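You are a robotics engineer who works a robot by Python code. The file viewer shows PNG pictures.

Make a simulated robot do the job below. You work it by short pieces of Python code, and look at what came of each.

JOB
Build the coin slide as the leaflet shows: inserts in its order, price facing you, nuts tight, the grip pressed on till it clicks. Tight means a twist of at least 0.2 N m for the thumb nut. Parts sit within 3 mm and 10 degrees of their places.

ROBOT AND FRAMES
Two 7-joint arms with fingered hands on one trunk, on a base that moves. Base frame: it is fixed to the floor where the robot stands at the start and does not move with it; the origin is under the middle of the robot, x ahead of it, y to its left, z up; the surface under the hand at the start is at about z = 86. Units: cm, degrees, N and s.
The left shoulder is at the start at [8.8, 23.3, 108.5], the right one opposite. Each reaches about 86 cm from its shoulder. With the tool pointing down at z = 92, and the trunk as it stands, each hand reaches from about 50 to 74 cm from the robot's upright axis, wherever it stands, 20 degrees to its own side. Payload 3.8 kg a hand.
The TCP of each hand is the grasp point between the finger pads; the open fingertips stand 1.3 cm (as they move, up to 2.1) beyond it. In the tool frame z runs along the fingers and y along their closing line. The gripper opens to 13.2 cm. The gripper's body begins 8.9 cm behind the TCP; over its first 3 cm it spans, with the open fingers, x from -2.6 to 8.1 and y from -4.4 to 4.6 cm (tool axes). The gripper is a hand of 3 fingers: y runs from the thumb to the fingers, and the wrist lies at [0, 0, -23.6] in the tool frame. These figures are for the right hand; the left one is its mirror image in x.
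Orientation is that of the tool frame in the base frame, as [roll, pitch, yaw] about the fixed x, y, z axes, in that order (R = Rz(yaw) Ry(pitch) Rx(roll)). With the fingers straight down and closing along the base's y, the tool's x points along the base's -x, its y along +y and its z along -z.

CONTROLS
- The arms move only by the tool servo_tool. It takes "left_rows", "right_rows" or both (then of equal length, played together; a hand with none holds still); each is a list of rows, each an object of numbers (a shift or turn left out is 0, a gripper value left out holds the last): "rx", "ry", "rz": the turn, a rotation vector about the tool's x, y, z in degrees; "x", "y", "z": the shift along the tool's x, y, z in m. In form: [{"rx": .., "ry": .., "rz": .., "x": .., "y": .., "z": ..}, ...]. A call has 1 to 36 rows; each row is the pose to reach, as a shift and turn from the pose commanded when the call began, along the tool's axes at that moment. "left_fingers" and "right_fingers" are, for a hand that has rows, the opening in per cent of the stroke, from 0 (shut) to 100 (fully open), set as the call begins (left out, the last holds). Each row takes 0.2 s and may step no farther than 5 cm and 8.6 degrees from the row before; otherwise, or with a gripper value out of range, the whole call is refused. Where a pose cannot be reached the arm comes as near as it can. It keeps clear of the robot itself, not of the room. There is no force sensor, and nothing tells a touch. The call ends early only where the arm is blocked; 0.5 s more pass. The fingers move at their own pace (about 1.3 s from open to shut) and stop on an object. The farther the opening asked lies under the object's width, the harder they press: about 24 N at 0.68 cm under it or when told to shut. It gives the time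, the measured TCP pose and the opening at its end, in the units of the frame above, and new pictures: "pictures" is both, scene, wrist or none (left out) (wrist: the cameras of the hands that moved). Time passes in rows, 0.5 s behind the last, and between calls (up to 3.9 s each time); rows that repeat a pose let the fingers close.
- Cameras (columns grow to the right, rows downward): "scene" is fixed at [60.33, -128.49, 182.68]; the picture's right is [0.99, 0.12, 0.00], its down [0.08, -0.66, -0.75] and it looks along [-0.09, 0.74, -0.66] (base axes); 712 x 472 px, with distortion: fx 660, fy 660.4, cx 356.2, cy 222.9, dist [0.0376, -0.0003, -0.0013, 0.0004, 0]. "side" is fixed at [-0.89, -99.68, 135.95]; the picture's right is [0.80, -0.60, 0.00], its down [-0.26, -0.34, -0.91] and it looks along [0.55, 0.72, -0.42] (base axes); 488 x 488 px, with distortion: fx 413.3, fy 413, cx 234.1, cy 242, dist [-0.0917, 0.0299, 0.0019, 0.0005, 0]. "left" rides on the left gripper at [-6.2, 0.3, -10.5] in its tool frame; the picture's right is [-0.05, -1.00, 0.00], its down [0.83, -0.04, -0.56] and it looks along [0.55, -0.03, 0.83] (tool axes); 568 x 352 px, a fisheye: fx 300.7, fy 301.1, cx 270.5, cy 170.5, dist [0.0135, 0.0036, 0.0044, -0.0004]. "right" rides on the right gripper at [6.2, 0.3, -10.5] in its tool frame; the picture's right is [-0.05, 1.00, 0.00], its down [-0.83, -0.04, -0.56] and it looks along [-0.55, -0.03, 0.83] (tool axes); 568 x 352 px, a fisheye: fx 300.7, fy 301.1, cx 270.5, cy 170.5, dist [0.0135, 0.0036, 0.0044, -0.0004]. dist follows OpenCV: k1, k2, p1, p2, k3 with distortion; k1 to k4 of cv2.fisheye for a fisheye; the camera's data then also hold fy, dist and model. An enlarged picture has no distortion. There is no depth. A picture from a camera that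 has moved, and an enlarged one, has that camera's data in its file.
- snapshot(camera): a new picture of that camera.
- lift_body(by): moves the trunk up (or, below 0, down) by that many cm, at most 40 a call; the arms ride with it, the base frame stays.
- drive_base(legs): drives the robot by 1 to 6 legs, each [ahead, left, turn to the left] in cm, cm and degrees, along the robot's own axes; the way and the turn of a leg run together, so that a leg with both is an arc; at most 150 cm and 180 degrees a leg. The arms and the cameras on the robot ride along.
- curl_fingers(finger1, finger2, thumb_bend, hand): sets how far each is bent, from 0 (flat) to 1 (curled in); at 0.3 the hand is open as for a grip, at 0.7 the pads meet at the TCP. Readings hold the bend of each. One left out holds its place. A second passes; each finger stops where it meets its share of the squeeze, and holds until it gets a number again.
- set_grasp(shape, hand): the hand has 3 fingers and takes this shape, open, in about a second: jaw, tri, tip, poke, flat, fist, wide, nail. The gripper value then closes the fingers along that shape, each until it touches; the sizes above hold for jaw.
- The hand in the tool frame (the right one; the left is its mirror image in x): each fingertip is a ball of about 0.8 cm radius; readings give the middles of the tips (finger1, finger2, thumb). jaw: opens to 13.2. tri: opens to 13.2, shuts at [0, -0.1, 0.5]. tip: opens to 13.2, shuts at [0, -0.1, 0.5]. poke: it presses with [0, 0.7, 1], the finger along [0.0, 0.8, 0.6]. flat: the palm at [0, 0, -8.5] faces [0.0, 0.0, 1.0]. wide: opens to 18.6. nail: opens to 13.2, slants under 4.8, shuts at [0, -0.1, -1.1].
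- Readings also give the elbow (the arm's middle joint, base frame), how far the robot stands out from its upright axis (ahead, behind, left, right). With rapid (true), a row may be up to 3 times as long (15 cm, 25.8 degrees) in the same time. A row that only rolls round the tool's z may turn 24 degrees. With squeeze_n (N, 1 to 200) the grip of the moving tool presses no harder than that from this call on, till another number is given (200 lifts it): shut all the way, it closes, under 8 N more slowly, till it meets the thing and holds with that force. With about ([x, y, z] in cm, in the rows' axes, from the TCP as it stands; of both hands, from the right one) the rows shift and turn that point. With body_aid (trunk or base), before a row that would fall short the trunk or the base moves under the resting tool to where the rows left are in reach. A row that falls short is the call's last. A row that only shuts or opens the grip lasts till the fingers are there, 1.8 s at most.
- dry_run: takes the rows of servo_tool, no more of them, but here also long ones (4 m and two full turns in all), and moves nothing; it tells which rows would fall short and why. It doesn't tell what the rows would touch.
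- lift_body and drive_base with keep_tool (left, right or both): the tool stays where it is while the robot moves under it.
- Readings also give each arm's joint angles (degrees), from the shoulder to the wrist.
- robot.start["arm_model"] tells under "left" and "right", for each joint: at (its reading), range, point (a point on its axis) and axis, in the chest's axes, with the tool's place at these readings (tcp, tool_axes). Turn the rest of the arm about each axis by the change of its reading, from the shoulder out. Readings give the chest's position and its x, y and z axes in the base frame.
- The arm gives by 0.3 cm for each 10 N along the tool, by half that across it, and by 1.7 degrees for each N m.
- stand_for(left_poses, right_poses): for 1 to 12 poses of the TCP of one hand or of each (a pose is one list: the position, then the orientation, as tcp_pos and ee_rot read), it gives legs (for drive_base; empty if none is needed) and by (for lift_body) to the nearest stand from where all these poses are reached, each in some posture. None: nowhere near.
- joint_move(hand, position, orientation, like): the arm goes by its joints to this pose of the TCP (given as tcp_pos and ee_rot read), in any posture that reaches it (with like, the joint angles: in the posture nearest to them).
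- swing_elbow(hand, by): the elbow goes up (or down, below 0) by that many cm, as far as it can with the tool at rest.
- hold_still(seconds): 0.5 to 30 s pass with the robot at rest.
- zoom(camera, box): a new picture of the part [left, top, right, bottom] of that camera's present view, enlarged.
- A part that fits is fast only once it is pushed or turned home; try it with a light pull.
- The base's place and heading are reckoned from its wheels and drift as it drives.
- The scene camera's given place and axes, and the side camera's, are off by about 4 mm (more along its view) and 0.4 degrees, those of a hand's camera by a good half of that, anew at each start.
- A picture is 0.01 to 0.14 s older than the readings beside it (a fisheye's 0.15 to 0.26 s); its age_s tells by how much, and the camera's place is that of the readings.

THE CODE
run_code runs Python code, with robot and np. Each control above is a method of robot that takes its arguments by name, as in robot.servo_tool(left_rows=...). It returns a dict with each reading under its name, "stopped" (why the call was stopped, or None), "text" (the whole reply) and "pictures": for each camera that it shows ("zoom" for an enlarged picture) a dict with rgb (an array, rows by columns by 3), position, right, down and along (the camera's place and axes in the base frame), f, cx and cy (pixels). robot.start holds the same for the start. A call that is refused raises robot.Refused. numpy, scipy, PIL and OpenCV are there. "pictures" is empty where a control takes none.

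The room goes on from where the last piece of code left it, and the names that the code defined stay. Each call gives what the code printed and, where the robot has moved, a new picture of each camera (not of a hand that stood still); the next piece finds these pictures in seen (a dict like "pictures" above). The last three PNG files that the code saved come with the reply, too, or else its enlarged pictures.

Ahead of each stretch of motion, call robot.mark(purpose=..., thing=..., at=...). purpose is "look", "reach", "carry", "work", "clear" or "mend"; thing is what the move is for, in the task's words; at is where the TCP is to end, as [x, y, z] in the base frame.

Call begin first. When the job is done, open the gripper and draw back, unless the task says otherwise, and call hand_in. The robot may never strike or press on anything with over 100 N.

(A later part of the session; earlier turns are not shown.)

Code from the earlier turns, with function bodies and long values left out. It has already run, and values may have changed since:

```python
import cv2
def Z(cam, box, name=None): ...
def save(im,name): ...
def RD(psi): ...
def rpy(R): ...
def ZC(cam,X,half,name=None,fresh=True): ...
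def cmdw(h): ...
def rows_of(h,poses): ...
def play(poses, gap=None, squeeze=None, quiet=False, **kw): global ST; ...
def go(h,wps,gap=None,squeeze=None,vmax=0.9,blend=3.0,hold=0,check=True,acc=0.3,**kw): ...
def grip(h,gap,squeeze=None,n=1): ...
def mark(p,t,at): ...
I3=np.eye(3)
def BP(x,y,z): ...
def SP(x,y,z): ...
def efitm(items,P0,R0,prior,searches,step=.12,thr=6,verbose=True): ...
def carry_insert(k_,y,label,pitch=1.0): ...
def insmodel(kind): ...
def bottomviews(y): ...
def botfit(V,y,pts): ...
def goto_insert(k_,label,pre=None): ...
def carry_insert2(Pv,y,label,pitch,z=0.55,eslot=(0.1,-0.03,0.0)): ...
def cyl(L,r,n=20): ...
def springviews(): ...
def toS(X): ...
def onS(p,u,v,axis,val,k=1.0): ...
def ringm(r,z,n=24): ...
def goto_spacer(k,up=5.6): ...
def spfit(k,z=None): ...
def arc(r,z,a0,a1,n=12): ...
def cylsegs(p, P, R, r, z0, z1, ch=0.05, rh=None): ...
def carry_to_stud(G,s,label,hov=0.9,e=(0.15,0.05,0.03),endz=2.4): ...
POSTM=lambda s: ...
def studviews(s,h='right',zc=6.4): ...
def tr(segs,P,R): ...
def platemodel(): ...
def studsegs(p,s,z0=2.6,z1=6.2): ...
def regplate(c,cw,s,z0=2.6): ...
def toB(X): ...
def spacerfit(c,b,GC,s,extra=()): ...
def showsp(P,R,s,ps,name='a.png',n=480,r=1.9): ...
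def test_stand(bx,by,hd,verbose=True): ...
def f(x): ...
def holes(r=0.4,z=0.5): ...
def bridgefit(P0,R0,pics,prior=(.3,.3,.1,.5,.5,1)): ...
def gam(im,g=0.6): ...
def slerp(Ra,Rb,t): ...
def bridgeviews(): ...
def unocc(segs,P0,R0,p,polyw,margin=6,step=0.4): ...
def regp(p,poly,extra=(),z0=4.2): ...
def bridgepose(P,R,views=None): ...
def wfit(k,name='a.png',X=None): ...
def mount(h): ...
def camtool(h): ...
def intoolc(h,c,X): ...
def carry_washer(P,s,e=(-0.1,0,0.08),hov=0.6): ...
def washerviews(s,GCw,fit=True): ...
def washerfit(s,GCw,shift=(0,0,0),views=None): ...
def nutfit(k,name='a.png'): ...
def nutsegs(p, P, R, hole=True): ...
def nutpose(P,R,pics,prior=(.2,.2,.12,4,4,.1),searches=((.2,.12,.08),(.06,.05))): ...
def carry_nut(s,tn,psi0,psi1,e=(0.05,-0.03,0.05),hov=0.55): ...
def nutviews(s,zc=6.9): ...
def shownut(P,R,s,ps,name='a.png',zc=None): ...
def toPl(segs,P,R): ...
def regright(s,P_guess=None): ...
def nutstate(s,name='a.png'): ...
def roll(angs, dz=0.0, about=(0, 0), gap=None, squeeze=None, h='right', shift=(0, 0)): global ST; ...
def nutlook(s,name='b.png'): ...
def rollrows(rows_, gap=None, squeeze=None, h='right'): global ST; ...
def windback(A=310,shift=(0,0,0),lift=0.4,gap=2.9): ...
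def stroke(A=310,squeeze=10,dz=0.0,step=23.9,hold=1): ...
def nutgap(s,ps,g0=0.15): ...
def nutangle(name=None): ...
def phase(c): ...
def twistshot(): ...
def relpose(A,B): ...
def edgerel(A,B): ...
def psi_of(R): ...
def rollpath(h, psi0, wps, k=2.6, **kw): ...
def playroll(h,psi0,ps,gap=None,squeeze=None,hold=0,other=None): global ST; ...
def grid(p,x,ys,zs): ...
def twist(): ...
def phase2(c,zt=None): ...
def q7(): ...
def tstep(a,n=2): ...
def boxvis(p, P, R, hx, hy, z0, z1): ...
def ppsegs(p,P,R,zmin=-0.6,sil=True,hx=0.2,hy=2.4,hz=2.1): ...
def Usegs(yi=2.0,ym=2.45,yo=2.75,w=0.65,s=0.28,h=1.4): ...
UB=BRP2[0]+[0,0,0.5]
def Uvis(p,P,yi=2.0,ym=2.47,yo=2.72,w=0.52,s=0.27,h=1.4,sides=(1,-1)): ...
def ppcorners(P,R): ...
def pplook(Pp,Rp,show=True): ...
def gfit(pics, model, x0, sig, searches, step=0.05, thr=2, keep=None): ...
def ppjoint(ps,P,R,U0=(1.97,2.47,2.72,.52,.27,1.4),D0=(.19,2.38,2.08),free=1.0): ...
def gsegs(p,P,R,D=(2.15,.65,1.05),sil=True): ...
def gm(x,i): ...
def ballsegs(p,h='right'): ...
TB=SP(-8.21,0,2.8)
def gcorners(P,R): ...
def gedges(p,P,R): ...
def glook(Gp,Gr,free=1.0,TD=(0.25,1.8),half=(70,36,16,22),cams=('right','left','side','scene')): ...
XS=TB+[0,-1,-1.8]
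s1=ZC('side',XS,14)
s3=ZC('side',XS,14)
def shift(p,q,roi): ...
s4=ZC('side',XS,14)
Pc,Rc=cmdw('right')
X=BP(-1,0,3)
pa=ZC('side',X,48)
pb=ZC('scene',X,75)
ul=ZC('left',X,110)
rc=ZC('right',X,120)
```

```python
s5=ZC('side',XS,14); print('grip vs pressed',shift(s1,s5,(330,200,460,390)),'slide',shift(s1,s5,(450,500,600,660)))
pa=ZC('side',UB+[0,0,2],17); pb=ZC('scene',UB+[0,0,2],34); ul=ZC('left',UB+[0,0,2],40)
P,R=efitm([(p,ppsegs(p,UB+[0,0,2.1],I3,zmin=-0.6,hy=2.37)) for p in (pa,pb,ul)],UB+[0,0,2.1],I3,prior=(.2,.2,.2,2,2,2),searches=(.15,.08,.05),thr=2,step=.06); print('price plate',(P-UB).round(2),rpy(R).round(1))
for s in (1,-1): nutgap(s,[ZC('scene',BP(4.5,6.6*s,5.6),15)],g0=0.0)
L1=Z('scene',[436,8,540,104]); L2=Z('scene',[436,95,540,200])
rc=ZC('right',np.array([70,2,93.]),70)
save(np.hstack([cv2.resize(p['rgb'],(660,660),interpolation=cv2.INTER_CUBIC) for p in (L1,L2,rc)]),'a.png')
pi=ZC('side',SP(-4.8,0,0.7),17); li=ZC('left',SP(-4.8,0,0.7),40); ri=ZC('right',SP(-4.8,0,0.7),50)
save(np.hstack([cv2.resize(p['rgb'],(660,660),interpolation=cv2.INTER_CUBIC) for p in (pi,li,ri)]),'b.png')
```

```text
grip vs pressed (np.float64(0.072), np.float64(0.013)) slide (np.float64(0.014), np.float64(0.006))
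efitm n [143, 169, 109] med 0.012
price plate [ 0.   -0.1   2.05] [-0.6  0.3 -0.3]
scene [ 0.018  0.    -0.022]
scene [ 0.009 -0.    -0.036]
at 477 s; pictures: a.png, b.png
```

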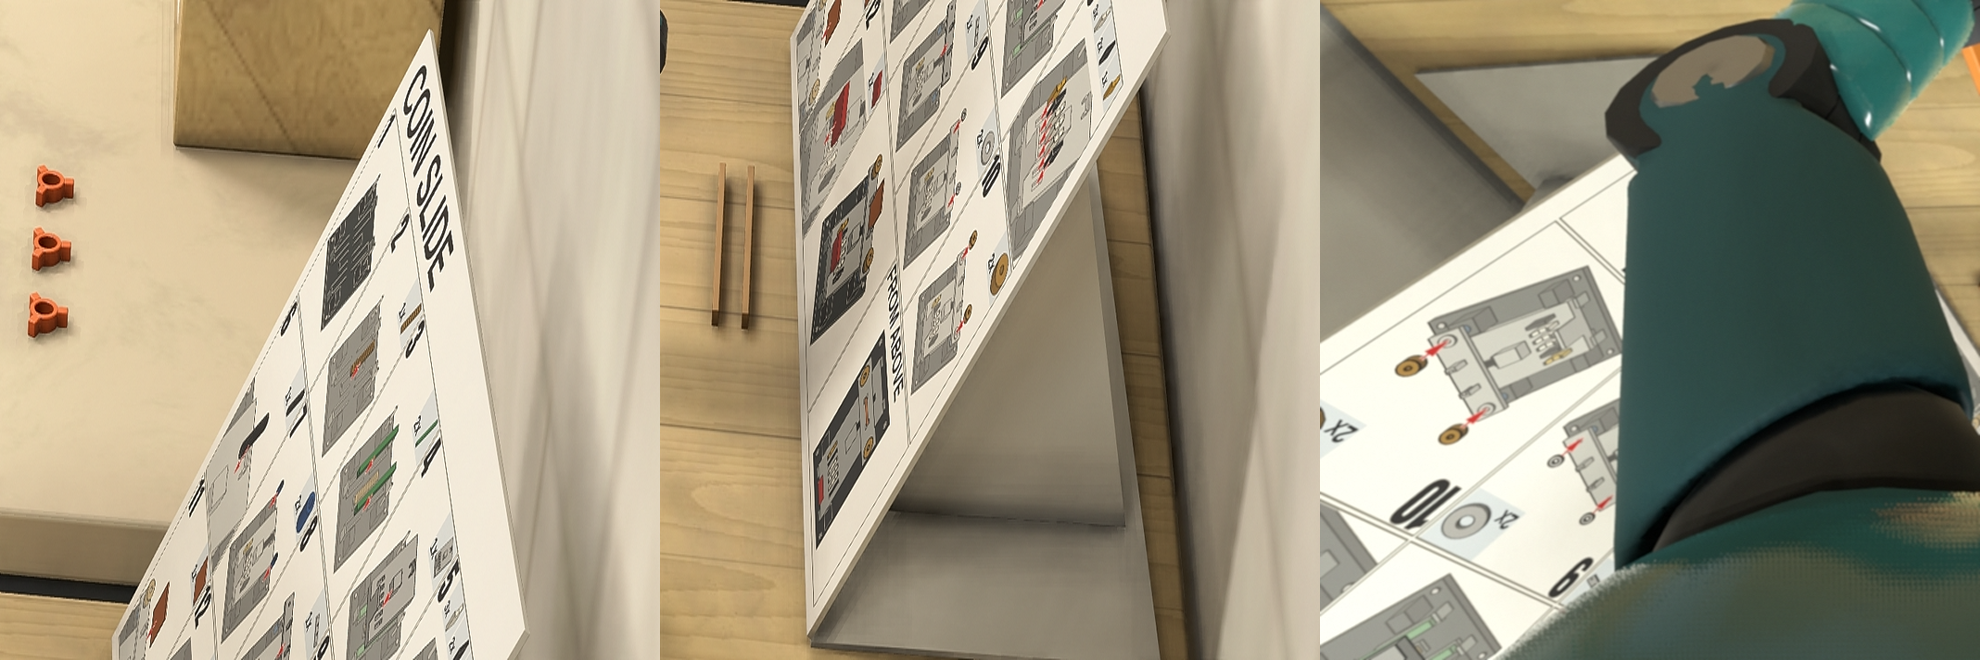

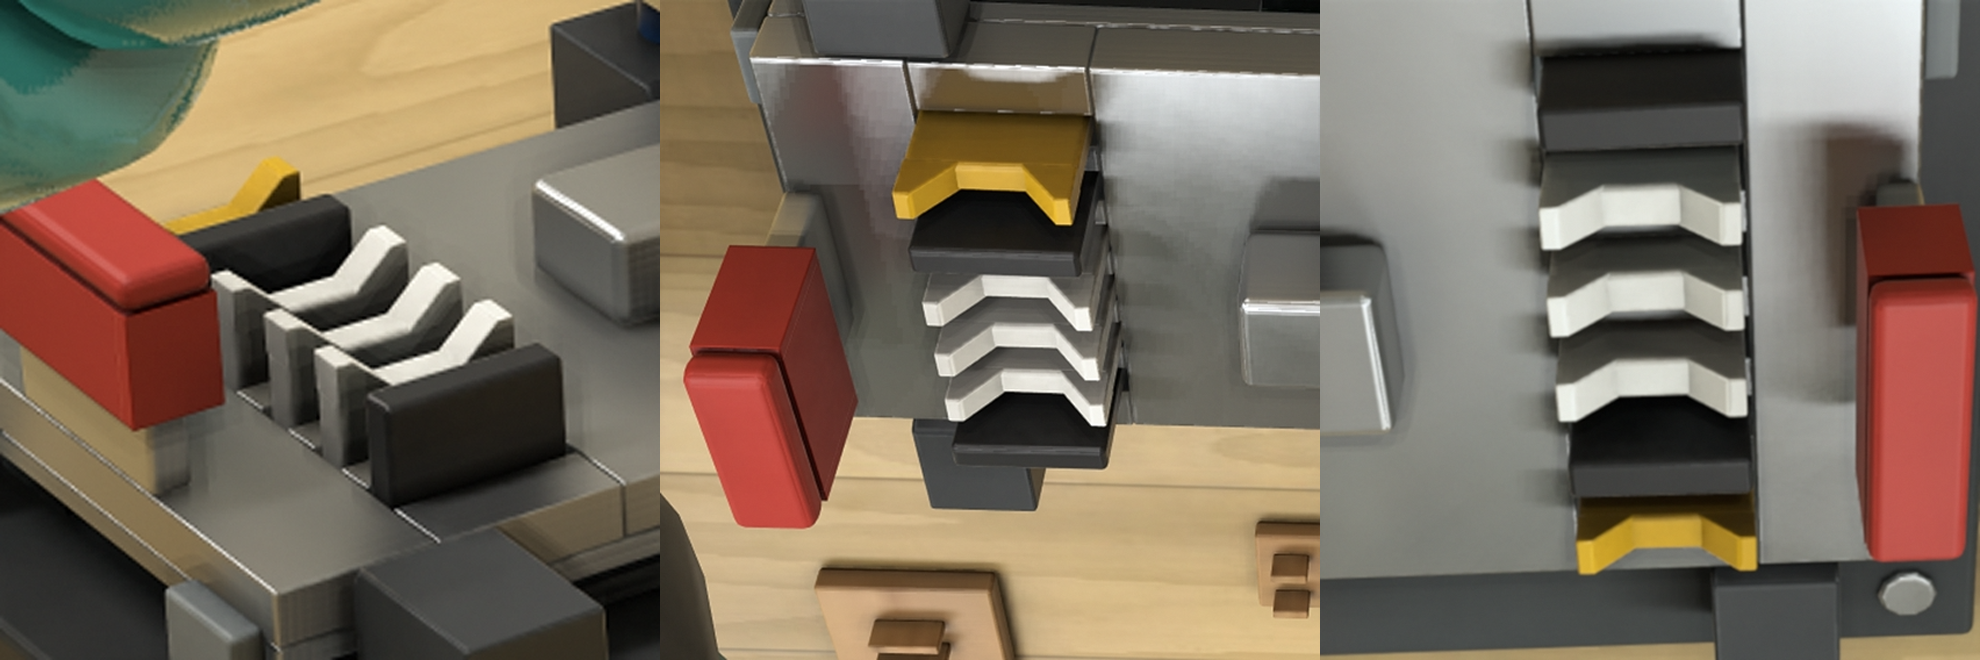

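Request:
hand_in()

```text
Handed in.
```

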